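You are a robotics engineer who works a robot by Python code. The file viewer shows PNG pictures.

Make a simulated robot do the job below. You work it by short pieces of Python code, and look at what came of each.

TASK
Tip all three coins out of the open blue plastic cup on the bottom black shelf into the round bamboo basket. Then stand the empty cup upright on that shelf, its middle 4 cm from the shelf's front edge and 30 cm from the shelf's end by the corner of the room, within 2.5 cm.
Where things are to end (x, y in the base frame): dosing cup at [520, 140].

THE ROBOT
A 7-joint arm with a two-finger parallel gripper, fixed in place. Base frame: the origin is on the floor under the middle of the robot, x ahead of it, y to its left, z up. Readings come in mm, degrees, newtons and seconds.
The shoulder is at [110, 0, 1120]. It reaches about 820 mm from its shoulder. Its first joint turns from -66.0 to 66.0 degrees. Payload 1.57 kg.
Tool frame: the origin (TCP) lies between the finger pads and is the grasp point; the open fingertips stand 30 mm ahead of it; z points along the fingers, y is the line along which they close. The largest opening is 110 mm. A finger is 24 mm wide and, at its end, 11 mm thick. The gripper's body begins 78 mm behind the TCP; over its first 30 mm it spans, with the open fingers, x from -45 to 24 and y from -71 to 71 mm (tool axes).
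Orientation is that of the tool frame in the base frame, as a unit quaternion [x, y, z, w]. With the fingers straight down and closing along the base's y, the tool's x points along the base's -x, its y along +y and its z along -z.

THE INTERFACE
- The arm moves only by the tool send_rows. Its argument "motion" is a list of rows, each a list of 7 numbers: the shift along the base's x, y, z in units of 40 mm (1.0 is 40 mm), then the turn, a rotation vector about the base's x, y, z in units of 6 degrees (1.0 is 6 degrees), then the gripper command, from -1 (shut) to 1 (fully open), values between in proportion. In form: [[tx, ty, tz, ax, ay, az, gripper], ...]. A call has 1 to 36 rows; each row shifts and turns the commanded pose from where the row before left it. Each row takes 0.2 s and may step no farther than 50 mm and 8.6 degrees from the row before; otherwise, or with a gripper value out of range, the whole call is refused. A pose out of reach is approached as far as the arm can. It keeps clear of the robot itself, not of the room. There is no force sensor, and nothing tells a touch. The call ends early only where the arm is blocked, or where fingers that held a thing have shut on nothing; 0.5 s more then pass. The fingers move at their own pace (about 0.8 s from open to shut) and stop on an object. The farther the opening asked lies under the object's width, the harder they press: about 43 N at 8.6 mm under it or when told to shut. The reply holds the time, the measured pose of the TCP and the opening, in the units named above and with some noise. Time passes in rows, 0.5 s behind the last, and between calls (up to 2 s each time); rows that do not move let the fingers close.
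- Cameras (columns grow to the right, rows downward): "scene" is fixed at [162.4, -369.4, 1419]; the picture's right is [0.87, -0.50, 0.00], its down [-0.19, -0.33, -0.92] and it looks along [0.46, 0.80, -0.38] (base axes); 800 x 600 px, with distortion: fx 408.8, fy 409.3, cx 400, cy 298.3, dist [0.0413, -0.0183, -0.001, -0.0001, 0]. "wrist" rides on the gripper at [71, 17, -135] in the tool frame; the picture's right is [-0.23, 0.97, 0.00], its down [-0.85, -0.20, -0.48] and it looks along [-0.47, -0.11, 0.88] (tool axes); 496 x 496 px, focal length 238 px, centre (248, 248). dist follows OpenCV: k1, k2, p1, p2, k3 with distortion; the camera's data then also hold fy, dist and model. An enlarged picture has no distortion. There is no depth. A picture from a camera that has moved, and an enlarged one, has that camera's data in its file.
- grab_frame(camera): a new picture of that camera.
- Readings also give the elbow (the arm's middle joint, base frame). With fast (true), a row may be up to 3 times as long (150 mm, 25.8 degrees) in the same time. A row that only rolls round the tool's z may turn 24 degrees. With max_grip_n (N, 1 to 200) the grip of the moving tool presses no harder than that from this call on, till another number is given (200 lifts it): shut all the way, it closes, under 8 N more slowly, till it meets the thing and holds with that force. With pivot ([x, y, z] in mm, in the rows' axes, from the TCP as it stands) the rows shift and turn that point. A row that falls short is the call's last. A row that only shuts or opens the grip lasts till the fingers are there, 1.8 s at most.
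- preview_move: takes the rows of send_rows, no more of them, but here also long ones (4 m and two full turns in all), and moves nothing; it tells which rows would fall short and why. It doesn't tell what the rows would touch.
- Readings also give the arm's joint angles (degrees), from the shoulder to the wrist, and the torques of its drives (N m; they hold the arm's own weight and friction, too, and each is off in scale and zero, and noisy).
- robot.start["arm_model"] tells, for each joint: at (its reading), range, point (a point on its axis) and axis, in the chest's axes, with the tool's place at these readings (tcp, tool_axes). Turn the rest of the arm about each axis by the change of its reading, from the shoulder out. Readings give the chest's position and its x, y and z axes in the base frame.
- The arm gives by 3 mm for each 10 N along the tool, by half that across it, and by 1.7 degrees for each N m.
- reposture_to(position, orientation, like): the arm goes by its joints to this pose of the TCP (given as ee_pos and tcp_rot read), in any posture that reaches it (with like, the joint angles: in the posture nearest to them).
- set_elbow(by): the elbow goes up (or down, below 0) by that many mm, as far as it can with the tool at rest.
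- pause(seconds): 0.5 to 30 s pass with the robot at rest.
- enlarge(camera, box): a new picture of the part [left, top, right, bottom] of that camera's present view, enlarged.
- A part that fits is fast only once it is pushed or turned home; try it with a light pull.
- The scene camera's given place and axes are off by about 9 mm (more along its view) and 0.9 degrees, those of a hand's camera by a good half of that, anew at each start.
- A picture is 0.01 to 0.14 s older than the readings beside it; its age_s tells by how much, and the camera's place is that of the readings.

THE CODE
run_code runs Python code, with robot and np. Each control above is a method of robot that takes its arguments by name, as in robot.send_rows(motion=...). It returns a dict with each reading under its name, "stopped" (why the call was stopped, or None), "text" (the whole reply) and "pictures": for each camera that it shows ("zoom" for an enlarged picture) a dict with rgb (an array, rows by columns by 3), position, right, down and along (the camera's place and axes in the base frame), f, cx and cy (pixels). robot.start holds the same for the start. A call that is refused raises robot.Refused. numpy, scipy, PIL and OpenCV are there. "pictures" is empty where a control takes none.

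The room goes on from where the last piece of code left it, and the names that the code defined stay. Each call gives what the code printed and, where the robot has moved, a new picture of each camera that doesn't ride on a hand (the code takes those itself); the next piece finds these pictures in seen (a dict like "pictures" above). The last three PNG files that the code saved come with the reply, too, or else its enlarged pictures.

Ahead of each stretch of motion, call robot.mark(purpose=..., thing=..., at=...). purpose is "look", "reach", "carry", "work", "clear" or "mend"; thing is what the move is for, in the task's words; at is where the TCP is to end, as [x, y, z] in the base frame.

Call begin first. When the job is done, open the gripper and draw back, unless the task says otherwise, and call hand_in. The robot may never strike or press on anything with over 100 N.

Request:
begin()

```text
The code runs in /workdir/runs/start0.
t: 0.0
ee_pos: [295.7, 226.9, 1261.0]
tcp_rot: [-0.002, 1.0, 0.0, 0.0]
opening: 110.0
joint angles: [-50.0, 3.6, 10.6, 82.4, -0.7, 94.1, 60.5]
joint torques: [-0.84, -4.47, -0.64, -5.36, -0.75, -0.02, 0.04]
elbow: [136.7, 41.9, 1455.3]
chest position: [110.1, 0.6, 1119.4]
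chest axes: [[1.0, 0.0004, 0.0], [-0.0004, 1.0, 0.0], [0.0, 0.0, 1.0]]
at 0 s; pictures: scene
```

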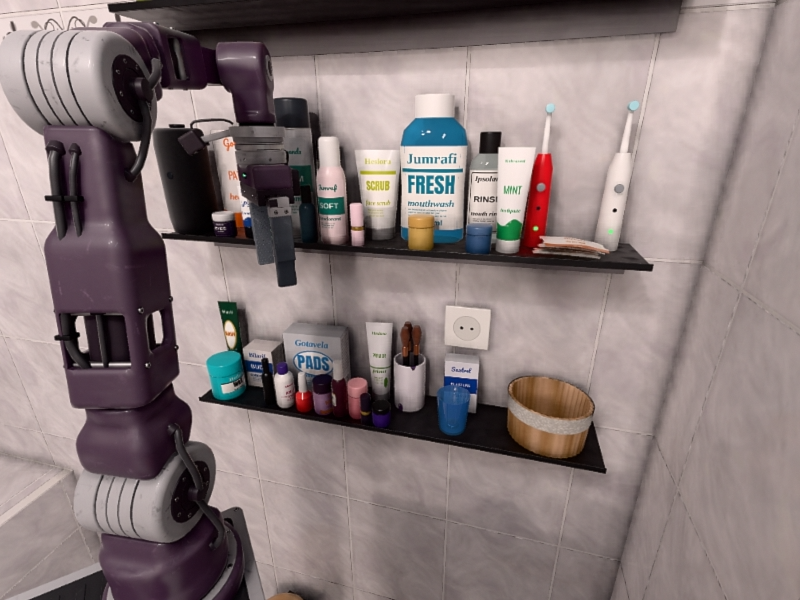

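```python
import json
from PIL import Image
s=robot.start
print({k:(v if k not in('pictures',) else None) for k,v in s.items()})
for k,p in s['pictures'].items():
    print(k,{a:b for a,b in p.items() if a!='rgb'})
w=robot.grab_frame(camera='wrist')
p=w['pictures']['wrist'];print({a:b for a,b in p.items() if a!='rgb'})
W0=p
Image.fromarray(p['rgb']).resize((992,992),Image.LANCZOS).save('w0.png')
z=robot.enlarge(camera='scene',box=[380,300,640,495])
Z0=z['pictures']['zoom'];Image.fromarray(Z0['rgb']).save('z0.png')
print({a:b for a,b in Z0.items() if a!='rgb'})
z=robot.enlarge(camera='scene',box=[180,280,460,490])
Z1=z['pictures']['zoom'];Image.fromarray(Z1['rgb']).save('z1.png')
```

```text
{'stopped': None, 'text': 't: 0.0\nee_pos: [295.7, 226.9, 1261.0]\ntcp_rot: [-0.002, 1.0, 0.0, 0.0]\nopening: 110.0\njoint angles: [-50.0, 3.6, 10.6, 82.4, -0.7, 94.1, 60.5]\njoint torques: [-0.84, -4.47, -0.64, -5.36, -0.75, -0.02, 0.04]\nelbow: [136.7, 41.9, 1455.3]\nchest position: [110.1, 0.6, 1119.4]\nchest axes: [[1.0, 0.0004, 0.0], [-0.0004, 1.0, 0.0], [0.0, 0.0, 1.0]]', 't': 0.0, 'ee_pos': [295.7, 226.9, 1261.0], 'tcp_rot': [-0.002, 1.0, 0.0, 0.0], 'opening': 110.0, 'joint angles': [-50.0, 3.6, 10.6, 82.4, -0.7, 94.1, 60.5], 'joint torques': [-0.84, -4.47, -0.64, -5.36, -0.75, -0.02, 0.04], 'elbow': [136.7, 41.9, 1455.3], 'chest position': [110.1, 0.6, 1119.4], 'chest axes': [[1.0, 0.0004, 0.0], [-0.0004, 1.0, 0.0], [0.0, 0.0, 1.0]], 'pictures': None, 'arm_model': {'at': [-49.99, 3.57, 10.65, 82.43, -0.66, 94.06, 60.54], 'range': [[-64.0, 64.0], [-84.0, 118.0], [-147.0, 147.0], [2.0, 147.0], [-164.0, 164.0], [-115.0, 115.0], [-172.0, 172.0]], 'point': [[0.0, 0.0, -114.0], [0.0, 0.0, 0.0], [4.0, 4.8, 100.7], [26.7, 39.5, 334.1], [64.2, 105.4, 366.5], [185.8, 226.5, 378.2], [185.8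, 226.5, 314.2]], 'axis': [[0.0, 0.0, -1.0], [-0.7659, 0.643, 0.0], [0.0401, 0.0477, 0.9981], [-0.8713, 0.4907, 0.0115], [0.4902, 0.8687, 0.0707], [-0.8709, 0.4914, 0.0], [-0.0001, 0.0, -1.0]], 'slides': [False, False, False, False, False, False, False], 'tcp': [185.8, 226.5, 141.2], 'tool_axes': [[-1.0, -0.0005, 0.0001], [-0.0005, 1.0, 0.0], [-0.0001, 0.0, -1.0]]}}
scene {'position': array([ 162.4, -369.4, 1419. ]), 'right': array([ 0.8663, -0.4995,  0.    ]), 'down': array([-0.1903, -0.33  , -0.9246]), 'along': array([ 0.4618,  0.801 , -0.3809]), 'f': 408.8, 'cx': 400.0, 'cy': 298.3, 'fy': 409.3, 'dist': array([ 0.0413, -0.0183, -0.001 , -0.0001,  0.    ]), 'model': 'radial', 'age_s': 0.074}
wrist {'position': array([ 224. ,  244.1, 1396.1]), 'right': array([2.245e-01, 9.744e-01, 3.000e-04]), 'down': array([ 0.856 , -0.1973,  0.4779]), 'along': array([ 0.4657, -0.1069, -0.8784]), 'f': 238.5, 'cx': 248.0, 'cy': 248.0, 'age_s': 0.085}
{'position': array([ 224. ,  244.1, 1396.1]), 'right': array([2.245e-01, 9.744e-01, 3.000e-04]), 'down': array([ 0.856 , -0.1973,  0.4779]), 'along': array([ 0.4657, -0.1069, -0.8784]), 'f': 238.5, 'cx': 248.0, 'cy': 248.0, 'age_s': 0.085}
{'position': array([ 162.4, -369.4, 1419. ]), 'right': array([ 0.8663, -0.4995,  0.    ]), 'down': array([-0.1903, -0.33  , -0.9246]), 'along': array([ 0.4618,  0.801 , -0.3809]), 'f': 1271.6, 'cx': 62.1, 'cy': -5.3, 'age_s': 0.074}
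at 0 s; pictures: w0.png, z0.png, z1.png
```

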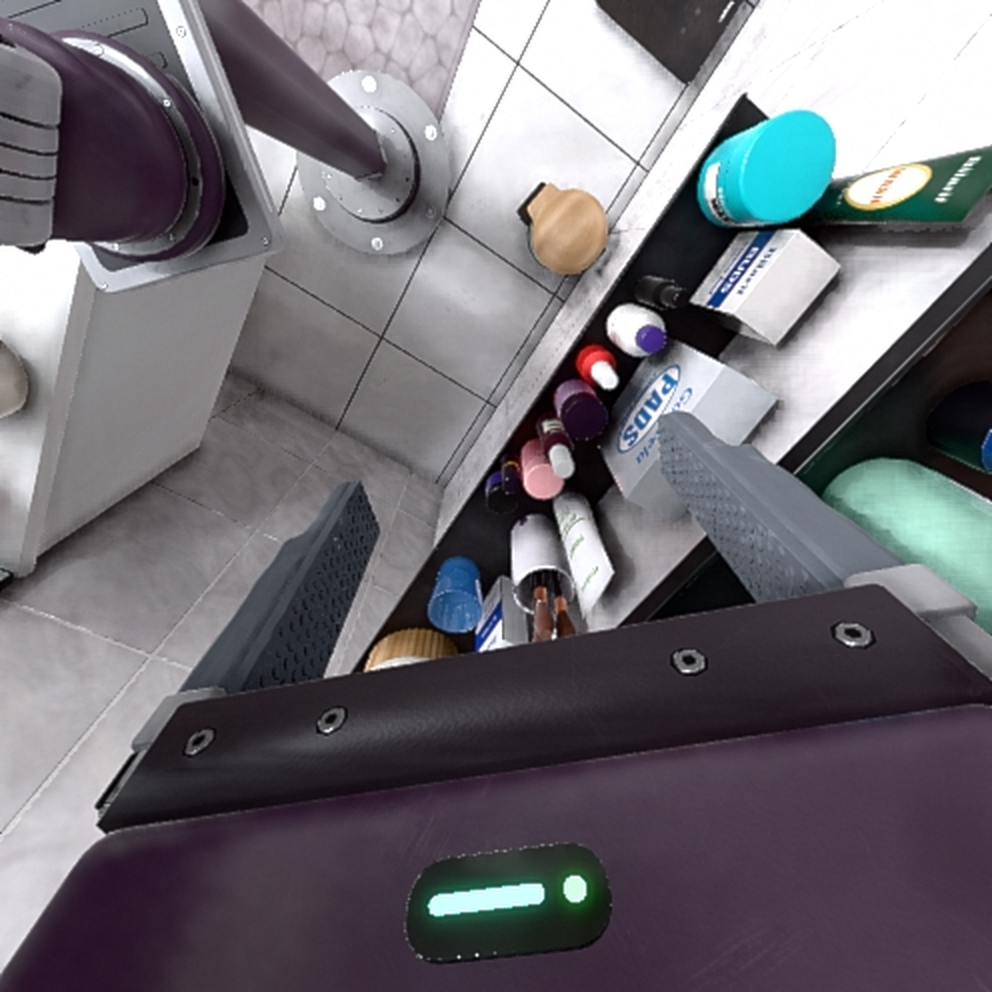

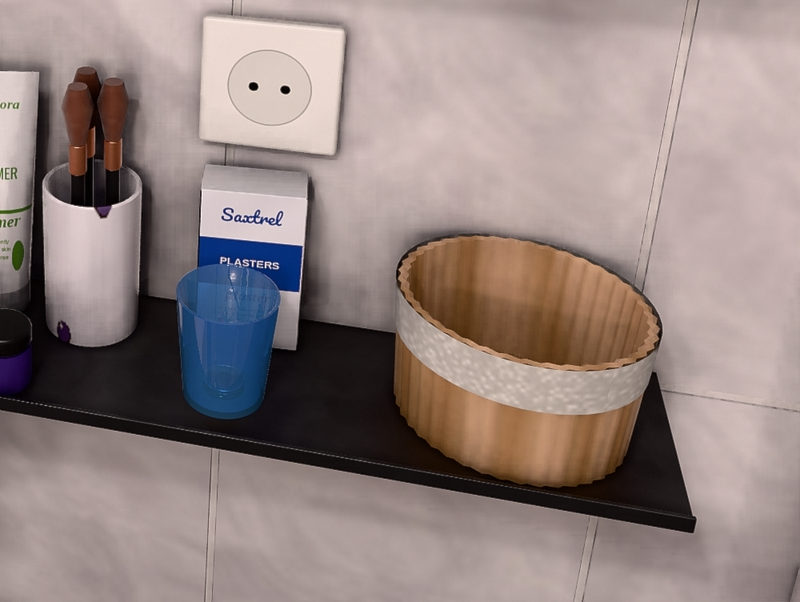

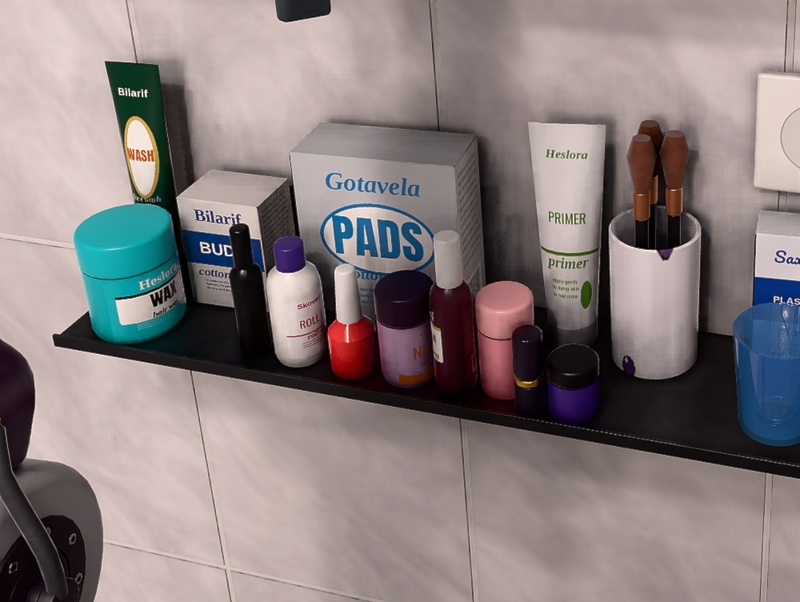

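```python
def zoom(cam,box,name):
    z=robot.enlarge(camera=cam,box=box)['pictures']['zoom']
    Image.fromarray(z['rgb']).save(name)
    print(name,z['rgb'].shape,z['f'],z['cx'],z['cy'])
    return z
ZC=zoom('scene',[410,360,510,450],'zc.png')
WC=zoom('wrist',[175,245,295,345],'wc.png')
WE=zoom('wrist',[270,30,450,210],'we.png')
```

```text
zc.png (602, 800, 3) 2750.8 -2.6 -413.8
wc.png (496, 496, 3) 985.9 301.7 53.7
we.png (496, 496, 3) 657.3 -60.6 600.7
at 0 s; pictures: zc.png, wc.png, we.png
```

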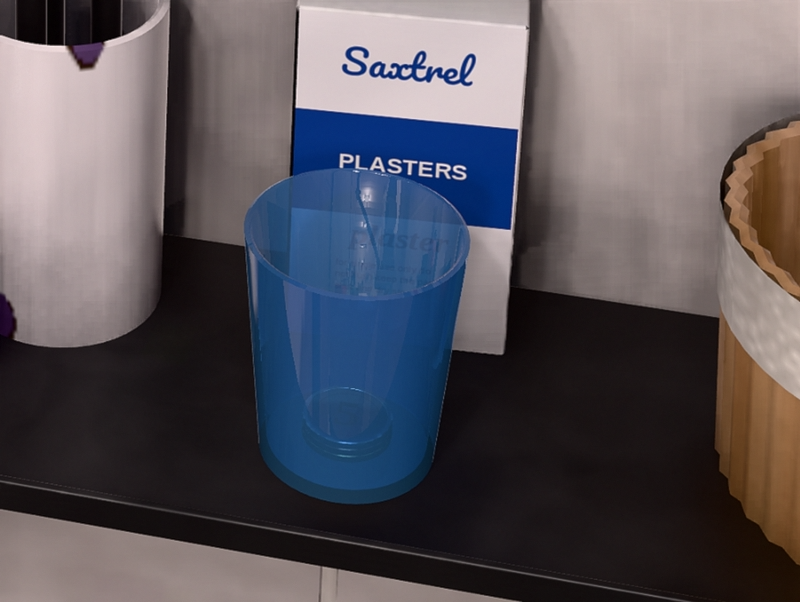

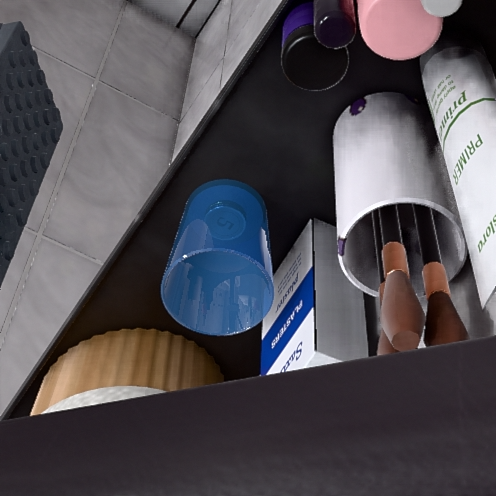

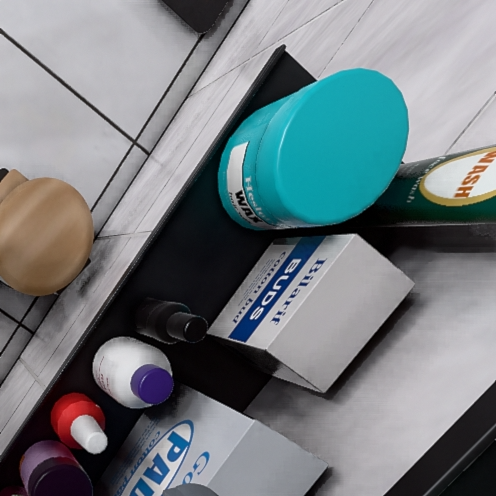

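```python
import cv2
from scipy.spatial.transform import Rotation as Rot
S0=s['pictures']['scene']
def ray(p,u,v):
    if 'dist' in p and p['dist'] is not None:
        K=np.array([[p['f'],0,p['cx']],[0,p.get('fy',p['f']),p['cy']],[0,0,1]])
        x,y=cv2.undistortPoints(np.array([[[u,v]]],float),K,np.array(p['dist']))[0,0]
    else:
        x=(u-p['cx'])/p['f'];y=(v-p['cy'])/p['f']
    d=np.array(p['along'])+x*np.array(p['right'])+y*np.array(p['down'])
    return np.array(p['position'],float),d/np.linalg.norm(d)
def tri(*obs):
    A=np.zeros((3,3));b=np.zeros(3);R=[]
    for o in obs:
        c,d=ray(*o);M=np.eye(3)-np.outer(d,d);A+=M;b+=M@c;R.append((c,M))
    x=np.linalg.solve(A,b)
    return x.round(1),[round(np.linalg.norm(M@(x-c)),1) for c,M in R]
def onz(p,u,v,z):
    c,d=ray(p,u,v);return (c+d*(z-c[2])/d[2]).round(1)
def proj(p,X):
    d=np.array(X,float)-p['position'];
    x=d@p['right']/(d@p['along']);y=d@p['down']/(d@p['along'])
    if 'dist' in p:
        k1,k2,p1,p2,k3=p['dist'];r2=x*x+y*y;g=1+k1*r2+k2*r2*r2
        x,y=x*g+2*p1*x*y+p2*(r2+2*x*x),y*g+p1*(r2+2*y*y)+2*p2*x*y
    return np.stack([p['cx']+p['f']*x,p['cy']+p.get('fy',p['f'])*y],-1)
print('cup rim',tri((ZC,357,233),(WC,217,291)))
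print('coin',tri((ZC,347,415),(WC,226,222)))
print('chip top',tri((ZC,87,54),(WC,342,246)))
print('chip bottom',tri((Z0,63,330),(WC,358,106)))
print('shelf left corner',tri((Z1,54,334),(WE,284,45)))
print('teal top',tri((Z1,123,228),(WE,340,149)))
print('roll top',tri((Z1,288,241),(WE,155,386)))
print('red top',tri((Z1,344,266),(WE,97,442)))
print('buds corner',tri((Z1,176,198),(WE,357,234)),tri((Z1,258,206),(WE,268,349)),tri((Z1,213,169),(WE,415,284)))
```

```text
cup rim (array([563. , 117.6, 983. ]), [np.float64(10.6), np.float64(10.6)])
coin (array([564.3, 117.9, 921.7]), [np.float64(11.0), np.float64(11.0)])
chip top (array([ 524.8,  193.4, 1010.3]), [np.float64(11.3), np.float64(11.3)])
chip bottom (array([506.2, 210.1, 916.8]), [np.float64(10.4), np.float64(10.4)])
shelf left corner (array([163.6, 467.2, 896.7]), [np.float64(5.7), np.float64(5.7)])
teal top (array([222.8, 463.7, 971.6]), [np.float64(6.2), np.float64(6.2)])
roll top (array([317.2, 352.1, 993.2]), [np.float64(7.7), np.float64(7.7)])
red top (array([344.9, 316.3, 984.9]), [np.float64(8.2), np.float64(8.2)])
buds corner (array([263.7, 468.4, 983.9]), [np.float64(7.4), np.float64(7.4)]) (array([312.5, 419. , 988.6]), [np.float64(7.4), np.float64(7.4)]) (array([297. , 501.2, 984.7]), [np.float64(6.9), np.float64(6.9)])
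at 0 s; pictures: none, as the robot has not moved
```

```python
ZG=zoom('scene',[190,110,350,300],'zg.png')
ZF=zoom('scene',[0,0,800,600],'zf.png')
WF=zoom('wrist',[60,80,480,496],'wf.png')
tcp=np.array(s['ee_pos']);R0=Rot.from_quat(s['tcp_rot']).as_matrix()
for x in(-12,12):
  for y in(-66,-55,55,66):
    X=tcp+R0@np.array([x,y,30]);print(x,y,proj(ZG,X).round(1),(proj(W0,X)*2).round(1))
for z in (900,910,920):
    print(z,'L',onz(Z1,54,334,z),'R',onz(Z0,695,517,z),'Rback',onz(Z0,657,374,z),'cup',onz(ZC,346,450,z))
print('flange',onz(W0,186,80,0),'room corner',onz(W0,221,243,0),'wall',onz(W0,320,82,0), onz(W0,113,185,0))
```

```text
zg.png (602, 800, 3) 1307.5 811.7 595.7
zf.png (602, 800, 3) 417.0 399.7 298.4
wf.png (496, 496, 3) 281.7 222.0 203.1
-12 -66 [489.7 528.7] [342.2 519.2]
-12 -55 [482.  521.4] [367.9 513.8]
-12 55 [416.4 459.6] [643.4 456.5]
-12 66 [410.7 454.3] [673.  450.3]
12 -66 [434.1 538.2] [318.4 466.8]
12 -55 [427.1 530.7] [345.5 460.7]
12 55 [367.8 466.5] [637.6 395.8]
12 66 [362.7 461.1] [669.1 388.8]
900 L [158.  463.8 900. ] R [718.3 -85.  900. ] Rback [802.8   1.2 900. ] cup [558.1 120.9 900. ]
910 L [158.1 447.8 910. ] R [707.6 -90.5 910. ] Rback [790.5  -6.  910. ] cup [550.5 111.4 910. ]
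920 L [158.2 431.7 920. ] R [696.9 -96.  920. ] Rback [778.1 -13.1 920. ] cup [542.9 102.  920. ]
flange [ -0.8 -10.1   0. ] room corner [887.7 -90.7   0. ] wall [152.2 618.3   0. ] [ 380.3 -598.3    0. ]
at 0 s; pictures: zg.png, zf.png, wf.png
```

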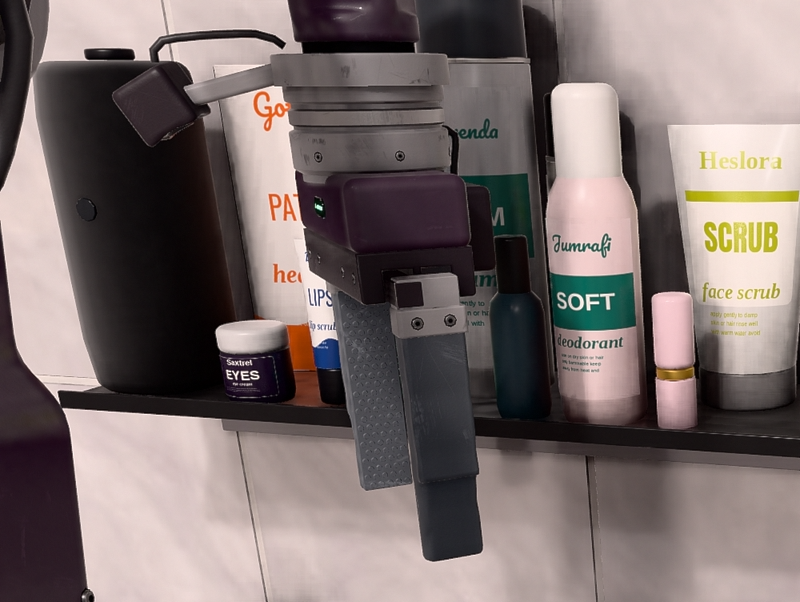

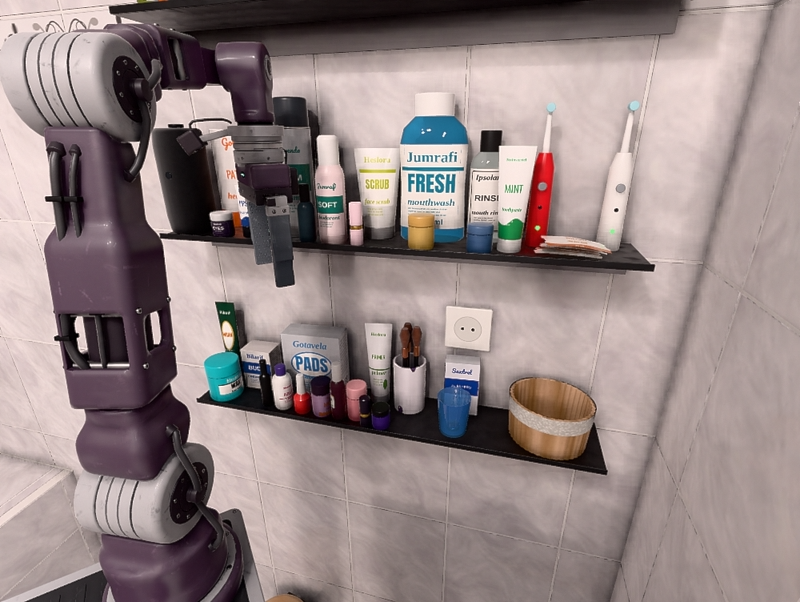

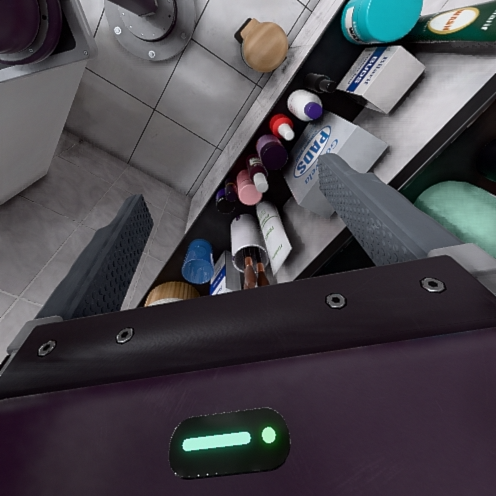

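```python
WL=zoom('wrist',[140,220,224,304],'wl.png')
WR=zoom('wrist',[305,185,389,269],'wr.png')
WB=zoom('wrist',[130,20,250,140],'wb.png')
ZT=zoom('scene',[220,220,330,302],'zt.png')
im=np.hstack([WL['rgb'],WR['rgb'],WB['rgb']]);Image.fromarray(im).save('tips.png')
ZU=zoom('scene',[520,180,800,390],'zu.png')
```

```text
wl.png (496, 496, 3) 1408.5 637.7 165.3
wr.png (496, 496, 3) 1408.5 -336.6 372.0
wb.png (496, 496, 3) 985.9 487.7 942.4
zt.png (602, 800, 3) 3004.8 1313.0 573.3
zu.png (602, 800, 3) 1179.7 -336.7 338.2
at 0 s; pictures: zt.png, tips.png, zu.png
```

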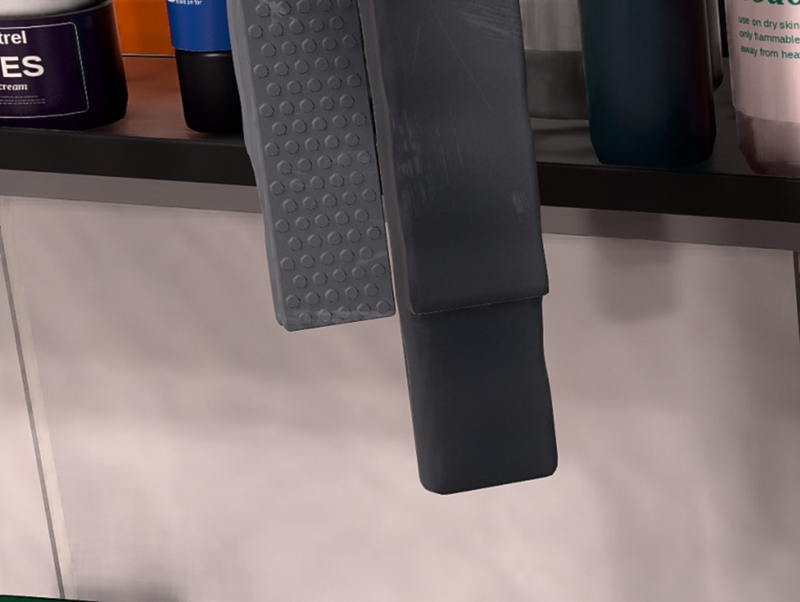

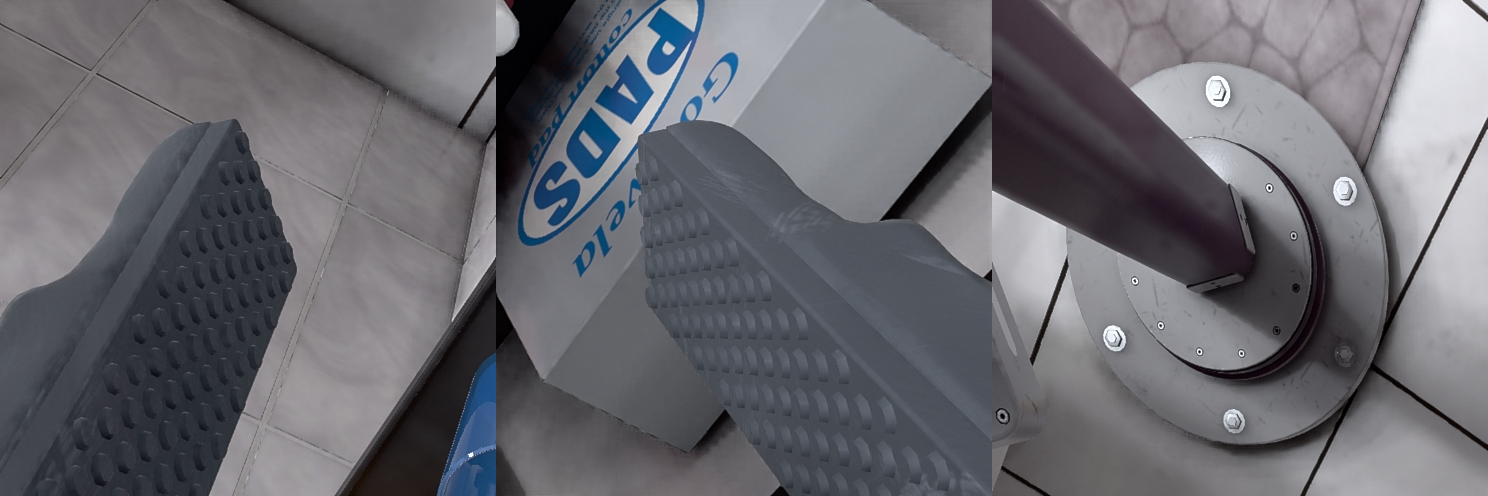

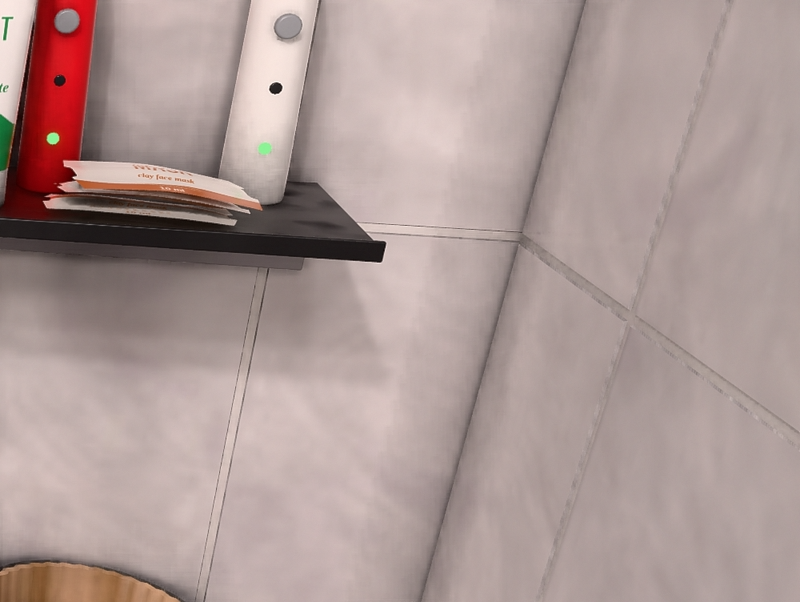

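```python
from scipy.optimize import least_squares
for p in (W0,WC,WE,WL,WR,WB,WF): p['Rt']=R0;p['cam']='w'
for p in (S0,Z0,Z1,ZC,ZG,ZF,ZT,ZU): p['cam']='s'
def corr(p,x):
    q=dict(p)
    if p['cam']=='s': dp=x[0:3];dr=x[3:6]
    else: dp=p['Rt']@x[6:9];dr=p['Rt']@x[9:12]
    R=Rot.from_rotvec(np.radians(dr)).as_matrix()
    q['position']=p['position']+dp
    for k in('right','down','along'): q[k]=R@p[k]
    return q
pairs={'cuprim':[(ZC,357,233),(WC,217,291)],'coin':[(ZC,347,415),(WC,226,222)],'chipT':[(ZC,87,54),(WC,342,246)],'chipB':[(Z0,63,330),(WC,358,106)],
'L':[(Z1,54,334),(WE,284,45)],'teal':[(Z1,123,228),(WE,340,149)],'roll':[(Z1,288,241),(WE,155,386)],'red':[(Z1,344,266),(WE,97,442)],
'b1':[(Z1,176,198),(WE,357,234)],'b2':[(Z1,258,206),(WE,268,349)],'b3':[(Z1,213,169),(WE,415,284)]}
verts=[(ZU,584,0,420,601),(ZU,263,270,201,600),(ZU,728,0,541,601),(Z1,435,0,470,600),(Z1,129,0,233,600),(Z0,237,0,208,600),(Z0,693,0,579,600)]
def ang(p,X,u,v): return (proj(p,X)-[u,v])/p['f']
def pn(p1,u1,v1,p2,u2,v2):
    n=np.cross(ray(p1,u1,v1)[1],ray(p2,u2,v2)[1]);return n/np.linalg.norm(n)
edge_obs=[(WC,140,217),(WC,5,415),(WC,285,3),(WE,150,236)]
def res(x,verbose=False):
    r=[x[0:3]/7,x[3:6]/0.6,x[6:9]/4,x[9:12]/0.4,[(x[12]-30)/2]]
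    tz=x[12];a=np.radians(x[13]);e=np.array([np.cos(a),np.sin(a),0]);n=np.array([-np.sin(a),np.cos(a),0])
    T=lambda a,b:tcp+R0@np.array([a,b,tz])
    k=[(WL,237,119,T(11,-55)),(WL,297,268,T(-11,-55)),(WR,142,136,T(11,55)),(WR,151,303,T(-11,55))]
    r+= [ang(corr(p,x),X,u,v)/0.006 for p,u,v,X in k]
    k=[(ZT,287,331,T(11,55)),(ZT,396,317,T(-11,55)),(ZT,496,486,T(0,-62))]
    r+= [ang(corr(p,x),X,u,v)/0.002 for p,u,v,X in k]
    r+=[ang(corr(WB,x),[0,0,22],234.5,266.4)/0.004]
    for p,a1,b1,a2,b2 in verts:
        q=corr(p,x);r+=[[pn(q,a1,b1,q,a2,b2)[2]/0.003]]
    r+=[[pn(corr(Z1,x),54,334,corr(Z0,x),695,517)@e/0.002,pn(corr(ZG,x),58,391,corr(ZU,x),385,242)@e/0.002,pn(corr(ZU,x),521,239,corr(ZU,x),800,441)@n/0.005]]
    P=x[14:].reshape(-1,3)
    for X,(nm,ob) in zip(P,pairs.items()):
        for p,u,v in ob: r+=[ang(corr(p,x),X,u,v)/(0.0015 if p['cam']=='s' else 0.003)]
    L=P[list(pairs).index('L')]
    for p,u,v in edge_obs:
        c,d=ray(corr(p,x),u,v);m=np.cross(e,L-c);r+=[[d@m/np.linalg.norm(m)/0.003]]
    if verbose: print([np.round(a,1).tolist() for a in r])
    return np.concatenate([np.ravel(a) for a in r])
def solve():
    x0=np.r_[np.zeros(12),30,-45,np.concatenate([tri(*o)[0] for o in pairs.values()])]
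    o=least_squares(res,x0);return o
o=solve();X=o.x;res(X,True);print(X[:14].round(2),o.cost)
sd=np.sqrt(np.diag(np.linalg.inv(o.jac.T@o.jac)))
for nm,P,d in zip(pairs,X[14:].reshape(-1,3),sd[14:].reshape(-1,3)):print(nm,P.round(1),d.round(1))
```

```text
[[0.3, 0.4, 0.1], [1.5, -0.4, -0.2], [1.1, -1.4, 0.9], [-1.0, 1.5, 0.3], [-0.4], [0.1, 0.5], [-0.0, -0.2], [-0.6, -0.0], [-0.0, -0.4], [0.5, 0.4], [-0.5, 0.2], [0.0, -0.7], [0.6, -0.6], [0.4], [-0.8], [-0.9], [3.1], [-1.3], [-0.2], [-0.1], [0.2, 0.3, 0.8], [-0.1, 0.1], [0.0, 0.2], [-0.0, 0.0], [0.0, 0.0], [0.3, -0.3], [-0.1, -0.5], [-0.1, 0.1], [0.0, 0.2], [0.1, -0.0], [-0.5, -0.4], [0.3, -0.0], [-0.0, -0.2], [-0.2, 0.1], [0.0, 0.2], [-0.2, 0.1], [0.0, 0.2], [0.6, -0.1], [-0.1, -0.5], [-0.4, 0.1], [0.0, 0.3], [-0.5, 0.1], [0.1, 0.4], [0.2], [0.0], [0.1], [-1.0]]
[  2.11   2.84   0.82   0.92  -0.21  -0.12   4.54  -5.72   3.56  -0.42
   0.59   0.13  29.21 -45.13] 15.167855864768695
cuprim [552.2 117.5 994.3] [3.1 2.1 3.8]
coin [552.7 118.3 935. ] [3.2 2.2 4.4]
chipT [ 514.3  191.1 1022.6] [2.6 1.9 3.5]
chipB [495.2 208.  933.4] [2.6 2.1 4.3]
L [164.  448.  930.3] [1.6 2.8 4.2]
teal [ 220.4  443.5 1001.9] [1.4 2.8 3.7]
roll [ 310.6  341.8 1015.8] [1.2 1.9 3.4]
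red [ 337.5  308.6 1005.7] [1.3 1.8 3.5]
b1 [ 259.1  447.6 1013.3] [1.4 2.9 3.6]
b2 [ 305.6  403.5 1014.3] [1.3 2.4 3.6]
b3 [ 290.2  477.9 1014.8] [1.5 3.3 3.8]
at 0 s; pictures: none, as the robot has not moved
```

```python
verts.pop(3)
o=solve();X=o.x;print(X[:14].round(2),o.cost)
P=dict(zip(pairs,X[14:].reshape(-1,3)))
E=np.array([1,-1,0])/2**.5;N=np.array([1,1,0])/2**.5;UP=np.array([0,0,1.])
sh=lambda p:np.array([np.dot(p,E),np.dot(p,N),p[2]]).round(1)
wd=lambda a,b,c:a*E+b*N+c*UP
for k,v in P.items():print(k,v.round(1),sh(v))
print('target',sh([520,140,0]))
zl=P['L'][2]
C=lambda p:corr(p,X)
print('R',sh(onz(C(Z0),695,517,zl)),'Rback',sh(onz(C(Z0),657,374,zl-4)),'back',sh(onz(C(ZC),600,300,zl-4)))
def fitcirc(p,pts,z):
    Q=np.array([onz(p,u,v,z)[:2] for u,v in pts])
    A=np.c_[2*Q,np.ones(len(Q))];c=np.linalg.lstsq(A,(Q**2).sum(1),rcond=None)[0]
    r=np.sqrt(c[2]+c[0]**2+c[1]**2);return sh([c[0],c[1],z]),r.round(1),np.std(np.linalg.norm(Q-c[:2],axis=1)).round(2)
print('cup rim',fitcirc(C(ZC),[(244,226),(300,174),(355,167),(420,183),(470,240),(440,284),(360,300),(290,282)],P['cuprim'][2]))
for z in(zl-6,zl-3,zl):
  print('cup base',fitcirc(C(ZC),[(260,452),(285,486),(350,504),(410,490),(434,460)],z))
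  print('basket base',fitcirc(C(Z0),[(396,405),(420,440),(470,470),(540,486),(595,481),(622,462)],z))
for z in(985,995,1005):
  print('basket rim',fitcirc(C(Z0),[(396,272),(420,243),(470,233),(560,248),(630,284),(662,330),(645,360),(580,371),(500,356),(430,320)],z))
def onn(p,u,v,n):
    c,d=ray(p,u,v);return sh(c+d*(n-c@N)/(d@N))
nf=sh(P['L'])[1]
print('upper shelf',onn(C(ZU),385,242,nf),onn(C(ZU),382,262,nf),onn(C(ZG),58,391,nf))
print('corner',onn(C(ZU),521,239,nf+120),'bracket',onn(C(ZU),302,270,nf+110))
print('plasters',sh(onz(C(ZC),503,354,zl-4)),sh(onz(C(WC),313,219,zl-4)))
print('purple jar',fitcirc(C(Z1),[(548,408),(558,420),(575,424),(590,420),(598,408)],zl-4))
print('brush cup',fitcirc(C(Z1),[(613,355),(628,374),(655,380),(683,374),(697,357)],zl-4))
print('socket',onn(C(Z0),199,139,nf+110),onn(C(Z0),345,28,nf+110))
```

```text
[  3.35   3.49   1.69   0.85  -0.05  -0.09   4.45  -5.81   3.62  -0.44
   0.65   0.11  29.33 -45.14] 9.271753531236516
cuprim [551.8 117.7 993.7] [307.  473.4 993.7]
coin [552.2 118.5 934.4] [306.7 474.3 934.4]
chipT [ 513.9  191.3 1022. ] [ 228.2  498.7 1022. ]
chipB [494.7 208.2 932.8] [202.6 497.  932.8]
L [163.4 448.3 930. ] [-201.5  432.5  930. ]
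teal [ 219.9  443.7 1001.6] [-158.2  469.3 1001.6]
roll [ 310.2  341.9 1015.5] [ -22.4  461.1 1015.5]
red [ 337.1  308.8 1005.4] [  20.   456.7 1005.4]
b1 [ 258.6  447.9 1013. ] [-133.8  499.6 1013. ]
b2 [ 305.2  403.8 1013.9] [ -69.7  501.3 1013.9]
b3 [ 289.8  478.3 1014.3] [-133.3  543.1 1014.3]
target [268.7 466.7   0. ]
R [555.1 430.6 930. ] Rback [556.1 553.1 926. ] back [369.9 555.3 926. ]
cup rim (array([306.8, 474.3, 993.7]), np.float64(29.7), np.float64(0.21))
cup base (array([306.5, 474.6, 924. ]), np.float64(24.0), np.float64(0.29))
basket base (array([469.7, 505.8, 924. ]), np.float64(66.6), np.float64(0.47))
cup base (array([306.9, 470.8, 927. ]), np.float64(23.8), np.float64(0.29))
basket base (array([469.2, 501.8, 927. ]), np.float64(66.2), np.float64(0.44))
cup base (array([307.3, 467.2, 930. ]), np.float64(23.7), np.float64(0.31))
basket base (array([468.6, 497.9, 930. ]), np.float64(65.8), np.float64(0.48))
basket rim (array([472.2, 526.5, 985. ]), np.float64(68.7), np.float64(3.99))
basket rim (array([470. , 511.1, 995. ]), np.float64(67.1), np.float64(3.88))
basket rim (array([ 467.8,  495.8, 1005. ]), np.float64(65.6), np.float64(3.78))
upper shelf [ 556.7  432.5 1263.5] [ 557.4  432.5 1254.1] [-204.   432.5 1264.3]
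corner [ 657.7  552.5 1236.9] bracket [ 554.2  542.5 1214.7]
plasters [344.6 522.7 926. ] [283.9 519.5 926. ]
purple jar (array([177.9, 452.6, 926. ]), np.float64(16.2), np.float64(0.43))
brush cup (array([215.5, 521.5, 926. ]), np.float64(29.1), np.float64(0.07))
socket [ 276.9  542.5 1053.5] [ 357.9  542.5 1135.3]
at 0 s; pictures: none, as the robot has not moved
```

```python
ZB=zoom('scene',[490,365,620,480],'zb.png');ZB['cam']='s'
def fitell(p,pts,z):
    Q=np.array([sh(onz(p,u,v,z))[:2] for u,v in pts])
    f=lambda k:(np.sqrt(((Q[:,0]-k[0])/k[2])**2+((Q[:,1]-k[1])/k[3])**2)-1)*60
    o=least_squares(f,[470,495,70,55]);return o.x.round(1),np.std(o.fun).round(2)
for z in(995,1000,1005,1010):
  print(z,'basket rim',fitell(C(Z0),[(396,272),(420,243),(470,233),(560,248),(630,284),(662,330),(645,360),(580,371),(500,356),(430,320)],z))
print('base',fitell(C(Z0),[(396,405),(420,440),(470,470),(540,486),(595,481),(622,462)],925))
am=s['arm_model'];CH=np.array(s['chest position'])
AX=np.array(am['axis']);PT=np.array(am['point']);Q0=np.array(am['at']);RG=np.array(am['range'])
def fk(q,full=False):
    R=np.eye(3);t=np.zeros(3);pts=[]
    for i in range(7):
        pts.append(R@PT[i]+t+CH)
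        Ri=Rot.from_rotvec(AX[i]/np.linalg.norm(AX[i])*np.radians(q[i]-Q0[i])).as_matrix()
        t=t+R@(PT[i]-Ri@PT[i]);R=R@Ri
    p=R@np.array(am['tcp'])+t+CH;Rt=R@np.array(am['tool_axes']).T
    return (p,Rt,np.array(pts)) if full else (p,Rt)
def ik(p,R,q0,w=0.02):
    def f(q):
        a,b=fk(q);return np.r_[a-p,np.degrees(Rot.from_matrix(b@R.T).as_rotvec())*4,w*(q-q0)]
    o=least_squares(f,np.clip(q0,RG[:,0]+.1,RG[:,1]-.1),bounds=(RG[:,0],RG[:,1]));return o.x,np.linalg.norm(o.fun[:6])
def orient(pitch,roll,yaw=0):
    # roll 0: camera below; positive roll = clockwise looking along the fingers
    n=Rot.from_rotvec(UP*np.radians(yaw)).apply(N)
    z=n*np.cos(np.radians(pitch))-UP*np.sin(np.radians(pitch));y=np.cross(UP,n);x=np.cross(y,z)
    return Rot.from_rotvec(z*np.radians(roll)).as_matrix()@np.c_[x,y,z]
rng=np.random.default_rng(0)
for pitch in(0,20):
 for roll,pos in((0,wd(307,474,965)),(120,wd(440,492,1050)),(180,wd(307,474,965)),(300,wd(440,492,1050))):
    print('pitch',pitch,'roll',roll)
    for k in range(4):
        q0=Q0 if k==0 else rng.uniform(RG[:,0],RG[:,1])*.5
        q,e=ik(pos,orient(pitch,roll),q0)
        if e<1:print('   ',q.round(0),sh(fk(q,True)[2][3]))
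```

```text
zb.png (602, 800, 3) 2155.9 -409.6 -348.6
995 basket rim (array([469.8, 510.9,  70.7,  63.5]), np.float64(2.68))
1000 basket rim (array([468.8, 503.3,  69.9,  62.8]), np.float64(2.69))
1005 basket rim (array([467.7, 495.6,  69.1,  62. ]), np.float64(2.68))
1010 basket rim (array([466.6, 488. ,  68.3,  61.3]), np.float64(2.68))
base (array([469.3, 496.7,  64.4,  58.3]), np.float64(0.28))
pitch 0 roll 0
    [ 33.  74.  33. 136. -55. -75. -38.] [ 397.5  159.8 1188.9]
    [  -5.   73.  -26.  119.  132.  115. -171.] [ 296.6  323.6 1194.7]
    [ 55.  93.  62. 135. -43. -42. -64.] [ 411.6   42.7 1088.3]
    [  -4.   73.  -24.  119.  131.  114. -172.] [ 300.9  319.1 1196.4]
pitch 0 roll 120
    [ 16.  59.  -8.  93. 115.  84. -31.] [ 343.1  219.7 1272.1]
    [ 34.  61.  21.  92. 102.  65. -38.] [ 377.1  145.5 1259.3]
    [ 61.  94.  89. 106. -10.   0.  36.] [ 407.5   11.5 1097.8]
    [60. 92. 86. 98. 28.  8. -0.] [ 409.    16.7 1107.4]
pitch 0 roll 180
    [  8.  71.  -9. 118. 123. 102.  -2.] [ 340.7  271.1 1205.5]
pitch 0 roll 300
    [ 30.  58.  20. 114. -66. -71. -59.] [ 364.1  165.  1275. ]
    [  61.   93.   89.  103.    7.    3. -160.] [ 408.    13.3 1099.7]
    [ 14.  57.  -2. 114. -61. -87. -51.] [ 333.6  229.4 1278.9]
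    [ 22.  57.   9. 114. -63. -79. -55.] [ 349.9  196.1 1279.9]
pitch 20 roll 0
    [ 16.  54.  19. 140. -40. -68. -21.] [ 324.9  224.  1296.6]
    [ 15.  54.  17. 140. -41. -69. -20.] [ 320.5  230.3 1297.5]
    [ 21.  55.  26. 140. -39. -64. -25.] [ 337.4  205.9 1292.6]
    [   0.   55.  -16.  123.  123.   80. -170.] [ 289.7  278.3 1289.1]
pitch 20 roll 120
    [ 54.  67.  73. 101.  14.   5.  36.] [ 389.3   55.4 1246.3]
    [ 42.  54.  42.  92.  75.  30. -14.] [ 361.1  110.5 1299.4]
    [51. 63. 64. 95. 47. 14.  5.] [ 382.8   70.  1262.8]
    [ 33.  50.  25.  92.  86.  42. -17.] [ 342.   145.8 1317.8]
pitch 20 roll 180
    [ -5.  56. -23. 123. 124.  84.  13.] [ 274.9  296.2 1285. ]
    [ 14.  55.   1. 123. 122.  68.   1.] [ 326.   230.4 1289.6]
    [ -22.   63.  -31.  140.  -43. -102. -172.] [ 209.2  358.8 1253. ]
pitch 20 roll 300
    [ 26.  46.  16. 114. -70. -51. -44.] [ 321.4  171.2 1333.2]
    [ 26.  46.  17. 114. -70. -50. -45.] [ 322.7  168.9 1332.8]
    [ 59.  85.  80.  95. 134. -13.  77.] [ 410.    25.6 1142.8]
    [ 29.  47.  21. 114. -70. -47. -46.] [ 328.2  158.5 1330.5]
at 0 s; pictures: zb.png
```

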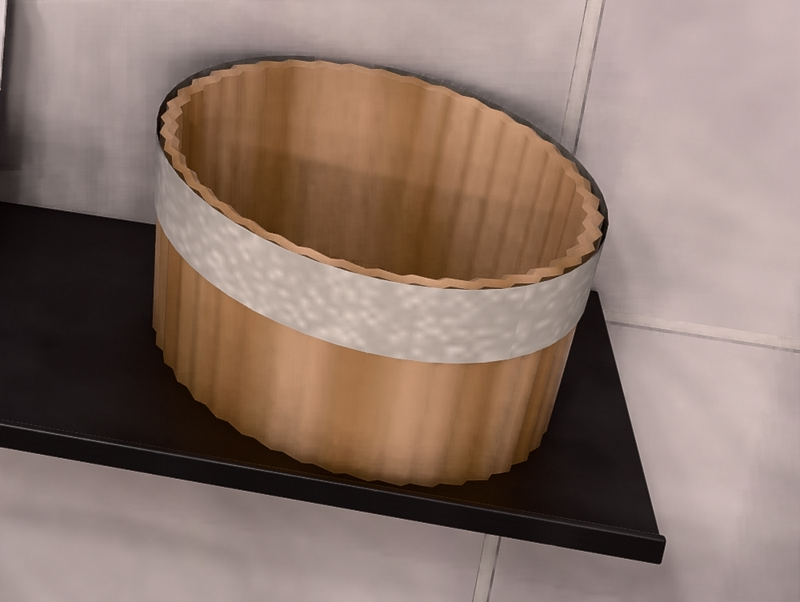

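```python
def toolplane(p,u,v,xx):
    c,d=ray(C(p),u,v);c=R0.T@(c-tcp);d=R0.T@d;return (c+d*(xx-c[0])/d[0]).round(1)
for u,v in[(142,136),(216,121),(260,145),(349,220),(419,222),(496,275)]:print(toolplane(WR,u,v,11.5))
for u,v in[(912,562),(975,607),(940,572)]:print(toolplane(W0,u/2,v/2,12))
pts=[(157,130),(175,90),(230,62),(300,56),(400,69),(500,108),(570,155),(608,220),(590,262),(520,287),(450,290),(350,276),(250,238),(180,180)]
for z in(1000,1005,1010):
    Q=np.array([sh(onz(C(ZB),u,v,z))[:2] for u,v in pts],np.float32);print(z,cv2.fitEllipse(Q))
for pitch in(10,15,20,25):
    print('pitch',pitch)
    q=np.array([10,58,0,120,122,80,0.])
    for nm,g,roll,back in(('pre',(307,474,963),180,85),('grasp',(307,474,963),180,15),('lift',(350,480,1050),180,15),('pour',(440,500,1065),315,15),('place',(267,468,963),180,15),('out',(267,468,975),180,100)):
        R=orient(pitch,roll);q,e=ik(wd(*g)-back*R[:,2],R,q);print('  ',nm,q.round(0),round(e,1),sh(fk(q,True)[2][3]))
Rg=orient(18,180);pre=wd(307,474,963)-85*Rg[:,2]
rv=Rot.from_matrix(Rg@R0.T).as_rotvec();print(np.degrees(rv),np.degrees(np.linalg.norm(rv)))
r=robot.preview_move(motion=[list(np.r_[(pre-tcp)/40,np.degrees(rv)/6,0.6])]);print(r['text'])
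```

```text
[11.5 55.2 28. ]
[11.5 63.7 27.6]
[11.5 65.1 17.9]
[11.5 65.2 -4.5]
[11.5 70.2 -8. ]
[ 11.5  70.7 -20.6]
[ 12.   71.  -64.1]
[ 12.   71.4 -75.8]
[ 12.   72.9 -67.5]
1000 ((468.1886291503906, 502.12945556640625), (125.81330108642578, 141.0138397216797), 68.75860595703125)
1005 ((467.0881042480469, 494.4673156738281), (124.38799285888672, 139.30294799804688), 68.77738189697266)
1010 ((465.9686584472656, 486.80279541015625), (122.84846496582031, 137.70565795898438), 68.63496398925781)
pitch 10
   pre [ 23.  62.  -7. 130. 108.  90.  -9.] 0.0 [ 366.6  188.6 1254. ]
   grasp [ 16.  63.  -1. 123. 119.  84.  -5.] 0.0 [ 350.2  229.8 1247.9]
   lift [ 17.  46.  -2. 118. 113.  75.  15.] 0.0 [ 308.9  199.7 1332.9]
   pour [ 24.  50.   5.  94. 102.  65. 169.] 0.0 [ 333.1  178.1 1315.8]
   place [-14.  69. -34. 133. 131. 115.   9.] 0.0 [ 258.9  345.3 1217.8]
   out [  6.  67. -31. 141. 108. 115. -12.] 0.0 [ 334.8  267.4 1228.5]
pitch 15
   pre [ 21.  56.  -9. 132. 109.  84.  -5.] 0.0 [ 348.2  192.  1285.7]
   grasp [ 14.  59.  -3. 124. 120.  79.  -1.] 0.0 [ 335.4  233.7 1271.6]
   lift [ 14.  42.  -5. 118. 111.  69.  21.] 0.0 [ 290.7  201.5 1350. ]
   pour [ 61.  85.  77. 102. 164.  -5.  62.] 0.0 [ 407.3   11.1 1143.2]
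   place [ 44.  74.  37. 134. 129.  53. -40.] 0.0 [ 406.7  102.9 1189.4]
   out [ 60.  67.  35. 144. 117.  49. -36.] 0.0 [ 389.4   13.7 1230.8]
pitch 20
   pre [ 19.  50.  -9. 133. 110.  78.   0.] 0.0 [ 326.   194.4 1316. ]
   grasp [ 11.  54.  -5. 125. 120.  73.   3.] 0.0 [ 318.9  236.8 1293.9]
   lift [ 12.  39.  -6. 116. 109.  64.  27.] 0.0 [ 272.6  203.1 1364.8]
   pour [ 60.  79.  74. 101. 164.  -7.  68.] 0.0 [ 404.3   19.3 1179.1]
   place [ 39.  67.  33. 135. 132.  53. -34.] 0.0 [ 391.9  125.3 1232.4]
   out [ 56.  57.  34. 145. 119.  49. -29.] 0.0 [ 370.8   38.8 1281.5]
pitch 25
   pre [ 16.  44. -10. 132. 109.  70.   7.] 0.0 [ 301.1  195.4 1343.3]
   grasp [  9.  50.  -6. 125. 119.  66.   7.] 0.0 [ 301.3  238.7 1314.4]
   lift [  9.  36.  -8. 115. 105.  58.  34.] 0.0 [ 255.1  204.8 1376.9]
   pour [ 58.  73.  72.  99. 164. -10.  73.] 0.0 [ 398.6   30.4 1211.5]
   place [ 57. 100.  93. 135.  43. -47.  48.] 0.0 [ 407.9   38.  1063.8]
   out [ 64.  64.  84. 147.  22. -30.  93.] 18.6 [ 374.     4.5 1262.7]
[  82.19136953   34.237526   -113.31430492] 144.11023944034451
every row is in reach
at 0 s; pictures: scene
```

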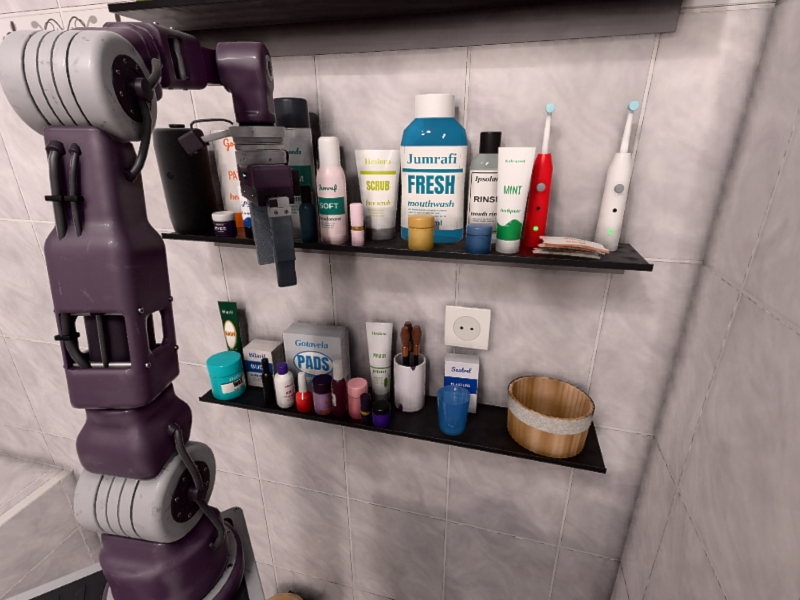

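```python
print({k:v for k,v in r.items() if k!='pictures'})
def smooth(n,acc=0.25):
    t=(np.arange(n)+.5)/n;v=np.minimum(1,np.minimum(t,1-t)/acc);v=np.sin(v*np.pi/2);return np.cumsum(v)/v.sum()
def bez(Ps,t):
    Ps=[np.array(p,float) for p in Ps]
    while len(Ps)>1:Ps=[a*(1-t)+b*t for a,b in zip(Ps,Ps[1:])]
    return Ps[0]
def slerp(Ra,Rb,t):return Rot.from_rotvec(Rot.from_matrix(Rb@Ra.T).as_rotvec()*t).as_matrix()@Ra
gcmd=lambda mm:float(np.clip(mm/55-1,-1,1))
def torows(p,R,path):
    rows=[]
    for a,B,g in path:
        rows.append([float(x) for x in np.r_[(a-p)/40,np.degrees(Rot.from_matrix(B@R.T).as_rotvec())/6,gcmd(g)]]);p,R=a,B
    return rows
def stat(rows):
    a=np.array(rows);return len(a),(np.linalg.norm(a[:,:3],axis=1).max()*40).round(1),(np.linalg.norm(a[:,3:6],axis=1).max()*6).round(1)
def hand(op):
    h=op/2;L=[]
    for sg in(-1,1):
        for x in(-12,0,12):
            for z in np.arange(-78,31,6):
                th=11 if z>-5 else 17
                L+=[(x,sg*h,z),(x,sg*(h+th),z)]
    for y in np.linspace(-62,62,9):
        for z in(-78,-108):L+=[(24,y,z),(-45 if abs(y)<40 else -24,y,z)]
    for d in np.array(np.meshgrid([-15,22],[-20,20],[-30,12])).reshape(3,-1).T:L.append(np.array([71,17,-135])+d)
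    return np.array(L,float)
SM=np.array([E,N,UP])
def track(path,q,every=1):
    for i,(p,R,g) in enumerate(path):
        q,e=ik(p,R,q);J=fk(q,True)[2];H=(hand(g)@R.T+p)@SM.T
        if i%every==0 or i==len(path)-1:print(i,sh(p),q.round(0),round(e,1),'el',sh(J[3]),'wr',sh(J[5]),'maxN',H[:,1].max().round())
    return q
PITCH=15
Rg=orient(PITCH,180);G0=wd(307,474,963);pre=G0-95*Rg[:,2]
ts=smooth(24,0.2)
ctrl=[tcp,wd(150,315,1230),wd(307,300,1010),pre]
path1=[(bez(ctrl,t),slerp(R0,Rg,t),110-24*min(1,(i+1)/4)) for i,t in enumerate(ts)]
print('start maxN',((hand(110)@R0.T+tcp)@N).max())
q=track(path1,Q0)
rows=torows(tcp,R0,path1);print(stat(rows));print(robot.preview_move(motion=rows)['text'])
for nm,Rp in(('roll',orient(PITCH,315)),('aboutN',Rot.from_rotvec(N*np.radians(130)).as_matrix()@Rg)):
    seq=[path1[7],path1[15],path1[-1],(G0-15*Rg[:,2],Rg,86),(wd(330,474,1030)-15*Rg[:,2],Rg,50),(wd(440,495,1065)-15*Rp[:,2],Rp,50),(wd(300,465,1030)-15*Rg[:,2],Rg,50),(wd(266,468,963)-15*Rg[:,2],Rg,50),(wd(266,468,963)-110*Rg[:,2],Rg,70)]
    print(nm,robot.preview_move(motion=torows(tcp,R0,seq))['text'])
```

```text
{'stopped': None, 'text': 'every row is in reach', 'every row is in reach': ''}
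start maxN 430.23722074179216
0 [  51.1  368.2 1260.2] [-49.   3.  10.  83.   0.  94.  60.] 0.0 el [  69.3  121.9 1454. ] wr [  53.8  367.1 1497.2] maxN 429.0
1 [  58.2  364.6 1257.6] [-48.   2.   9.  85.   2.  92.  60.] 0.0 el [  71.6  113.7 1455. ] wr [  69.   359.8 1494.3] maxN 425.0
2 [  69.5  359.2 1252.4] [-45.  -1.   6.  88.   5.  89.  59.] 0.0 el [  74.4  101.8 1456. ] wr [  92.3  348.1 1488.1] maxN 419.0
3 [  84.1  352.9 1244.3] [-42.  -3.   3.  92.   9.  85.  57.] 0.0 el [  76.6   89.1 1456.7] wr [ 121.   332.8 1477.5] maxN 411.0
4 [ 100.4  346.7 1233.4] [-39.  -5.  -1.  97.  13.  82.  55.] 0.0 el [  78.    78.6 1456.9] wr [ 151.7  315.5 1462.7] maxN 404.0
5 [ 117.2  341.2 1220.6] [-36.  -6.  -5. 101.  18.  78.  51.] 0.0 el [  79.1   72.3 1456.8] wr [ 181.4  297.7 1444.6] maxN 400.0
6 [ 134.1  336.3 1206.3] [-33.  -6. -10. 105.  22.  75.  47.] 0.0 el [  80.7   71.  1456.8] wr [ 209.6  279.7 1423.7] maxN 397.0
7 [ 151.   332.3 1190.8] [-30.  -5. -14. 109.  28.  72.  42.] 0.0 el [  83.7   75.4 1456.8] wr [ 236.   261.6 1400.4] maxN 394.0
8 [ 167.8  329.  1174.2] [-26.  -2. -19. 112.  33.  71.  36.] 0.0 el [  89.3   85.8 1456.6] wr [ 260.3  243.8 1375. ] maxN 391.0
9 [ 184.3  326.7 1156.9] [-22.   1. -23. 115.  39.  70.  29.] 0.0 el [  99.1  101.8 1455.4] wr [ 282.3  226.5 1348. ] maxN 389.0
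10 [ 200.3  325.2 1139.1] [-17.   5. -26. 117.  46.  70.  22.] 0.0 el [ 114.3  121.6 1452. ] wr [ 301.6  210.  1319.7] maxN 387.0
11 [ 215.8  324.6 1121.1] [-11.  11. -28. 119.  52.  72.  16.] 0.0 el [ 135.4  142.1 1445.7] wr [ 318.3  194.5 1290.6] maxN 387.0
12 [ 230.6  325.  1103.1] [ -6.  16. -29. 120.  58.  73.  10.] 0.0 el [ 161.2  160.3 1435.9] wr [ 331.9  180.3 1261.2] maxN 387.0
13 [ 244.5  326.4 1085.5] [ -1.  22. -29. 121.  63.  75.   6.] 0.0 el [ 189.5  174.6 1422.8] wr [ 342.5  167.8 1231.8] maxN 388.0
14 [ 257.4  328.9 1068.5] [  4.  27. -28. 122.  69.  77.   2.] 0.0 el [ 218.1  184.7 1407.1] wr [ 350.   157.  1202.9] maxN 389.0
15 [ 269.2  332.5 1052.4] [  8.  33. -27. 123.  74.  79.  -0.] 0.0 el [ 245.2  191.3 1389.6] wr [ 354.2  148.3 1174.9] maxN 390.0
16 [ 279.6  337.2 1037.3] [ 11.  38. -26. 124.  79.  81.  -2.] 0.0 el [ 269.5  195.1 1371.1] wr [ 355.1  141.9 1148.4] maxN 392.0
17 [ 288.6  343.  1023.7] [ 13.  42. -25. 125.  84.  83.  -3.] 0.0 el [ 290.6  197.3 1352.4] wr [ 352.8  138.  1123.7] maxN 394.0
18 [ 295.9  350.1 1011.8] [ 15.  46. -23. 126.  89.  84.  -3.] 0.0 el [ 308.1  198.8 1334.3] wr [ 347.2  136.7 1101.2] maxN 398.0
19 [ 301.5  358.4 1001.8] [ 16.  50. -21. 128.  94.  86.  -4.] 0.0 el [ 322.   200.4 1317.4] wr [ 338.5  138.3 1081.6] maxN 402.0
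20 [305.  367.1 994.6] [ 17.  53. -19. 129. 100.  87.  -3.] 0.0 el [ 331.8  202.4 1303.2] wr [ 327.7  142.4 1066.3] maxN 406.0
21 [306.6 374.9 990.2] [ 17.  55. -18. 131. 104.  89.  -3.] 0.0 el [ 337.7  204.9 1293. ] wr [ 317.3  147.5 1056.2] maxN 410.0
22 [307.  380.3 988.2] [ 17.  56. -16. 132. 107.  90.  -3.] 0.0 el [ 340.7  206.9 1286.9] wr [ 309.8  151.7 1050.6] maxN 413.0
23 [307.  382.2 987.6] [ 17.  56. -16. 133. 108.  90.  -3.] 0.0 el [ 341.5  207.7 1284.9] wr [ 307.   153.3 1048.9] maxN 414.0
(24, np.float64(24.0), np.float64(7.1))
every row is in reach
roll every row is in reach
aboutN every row is in reach
at 0 s; pictures: scene
```

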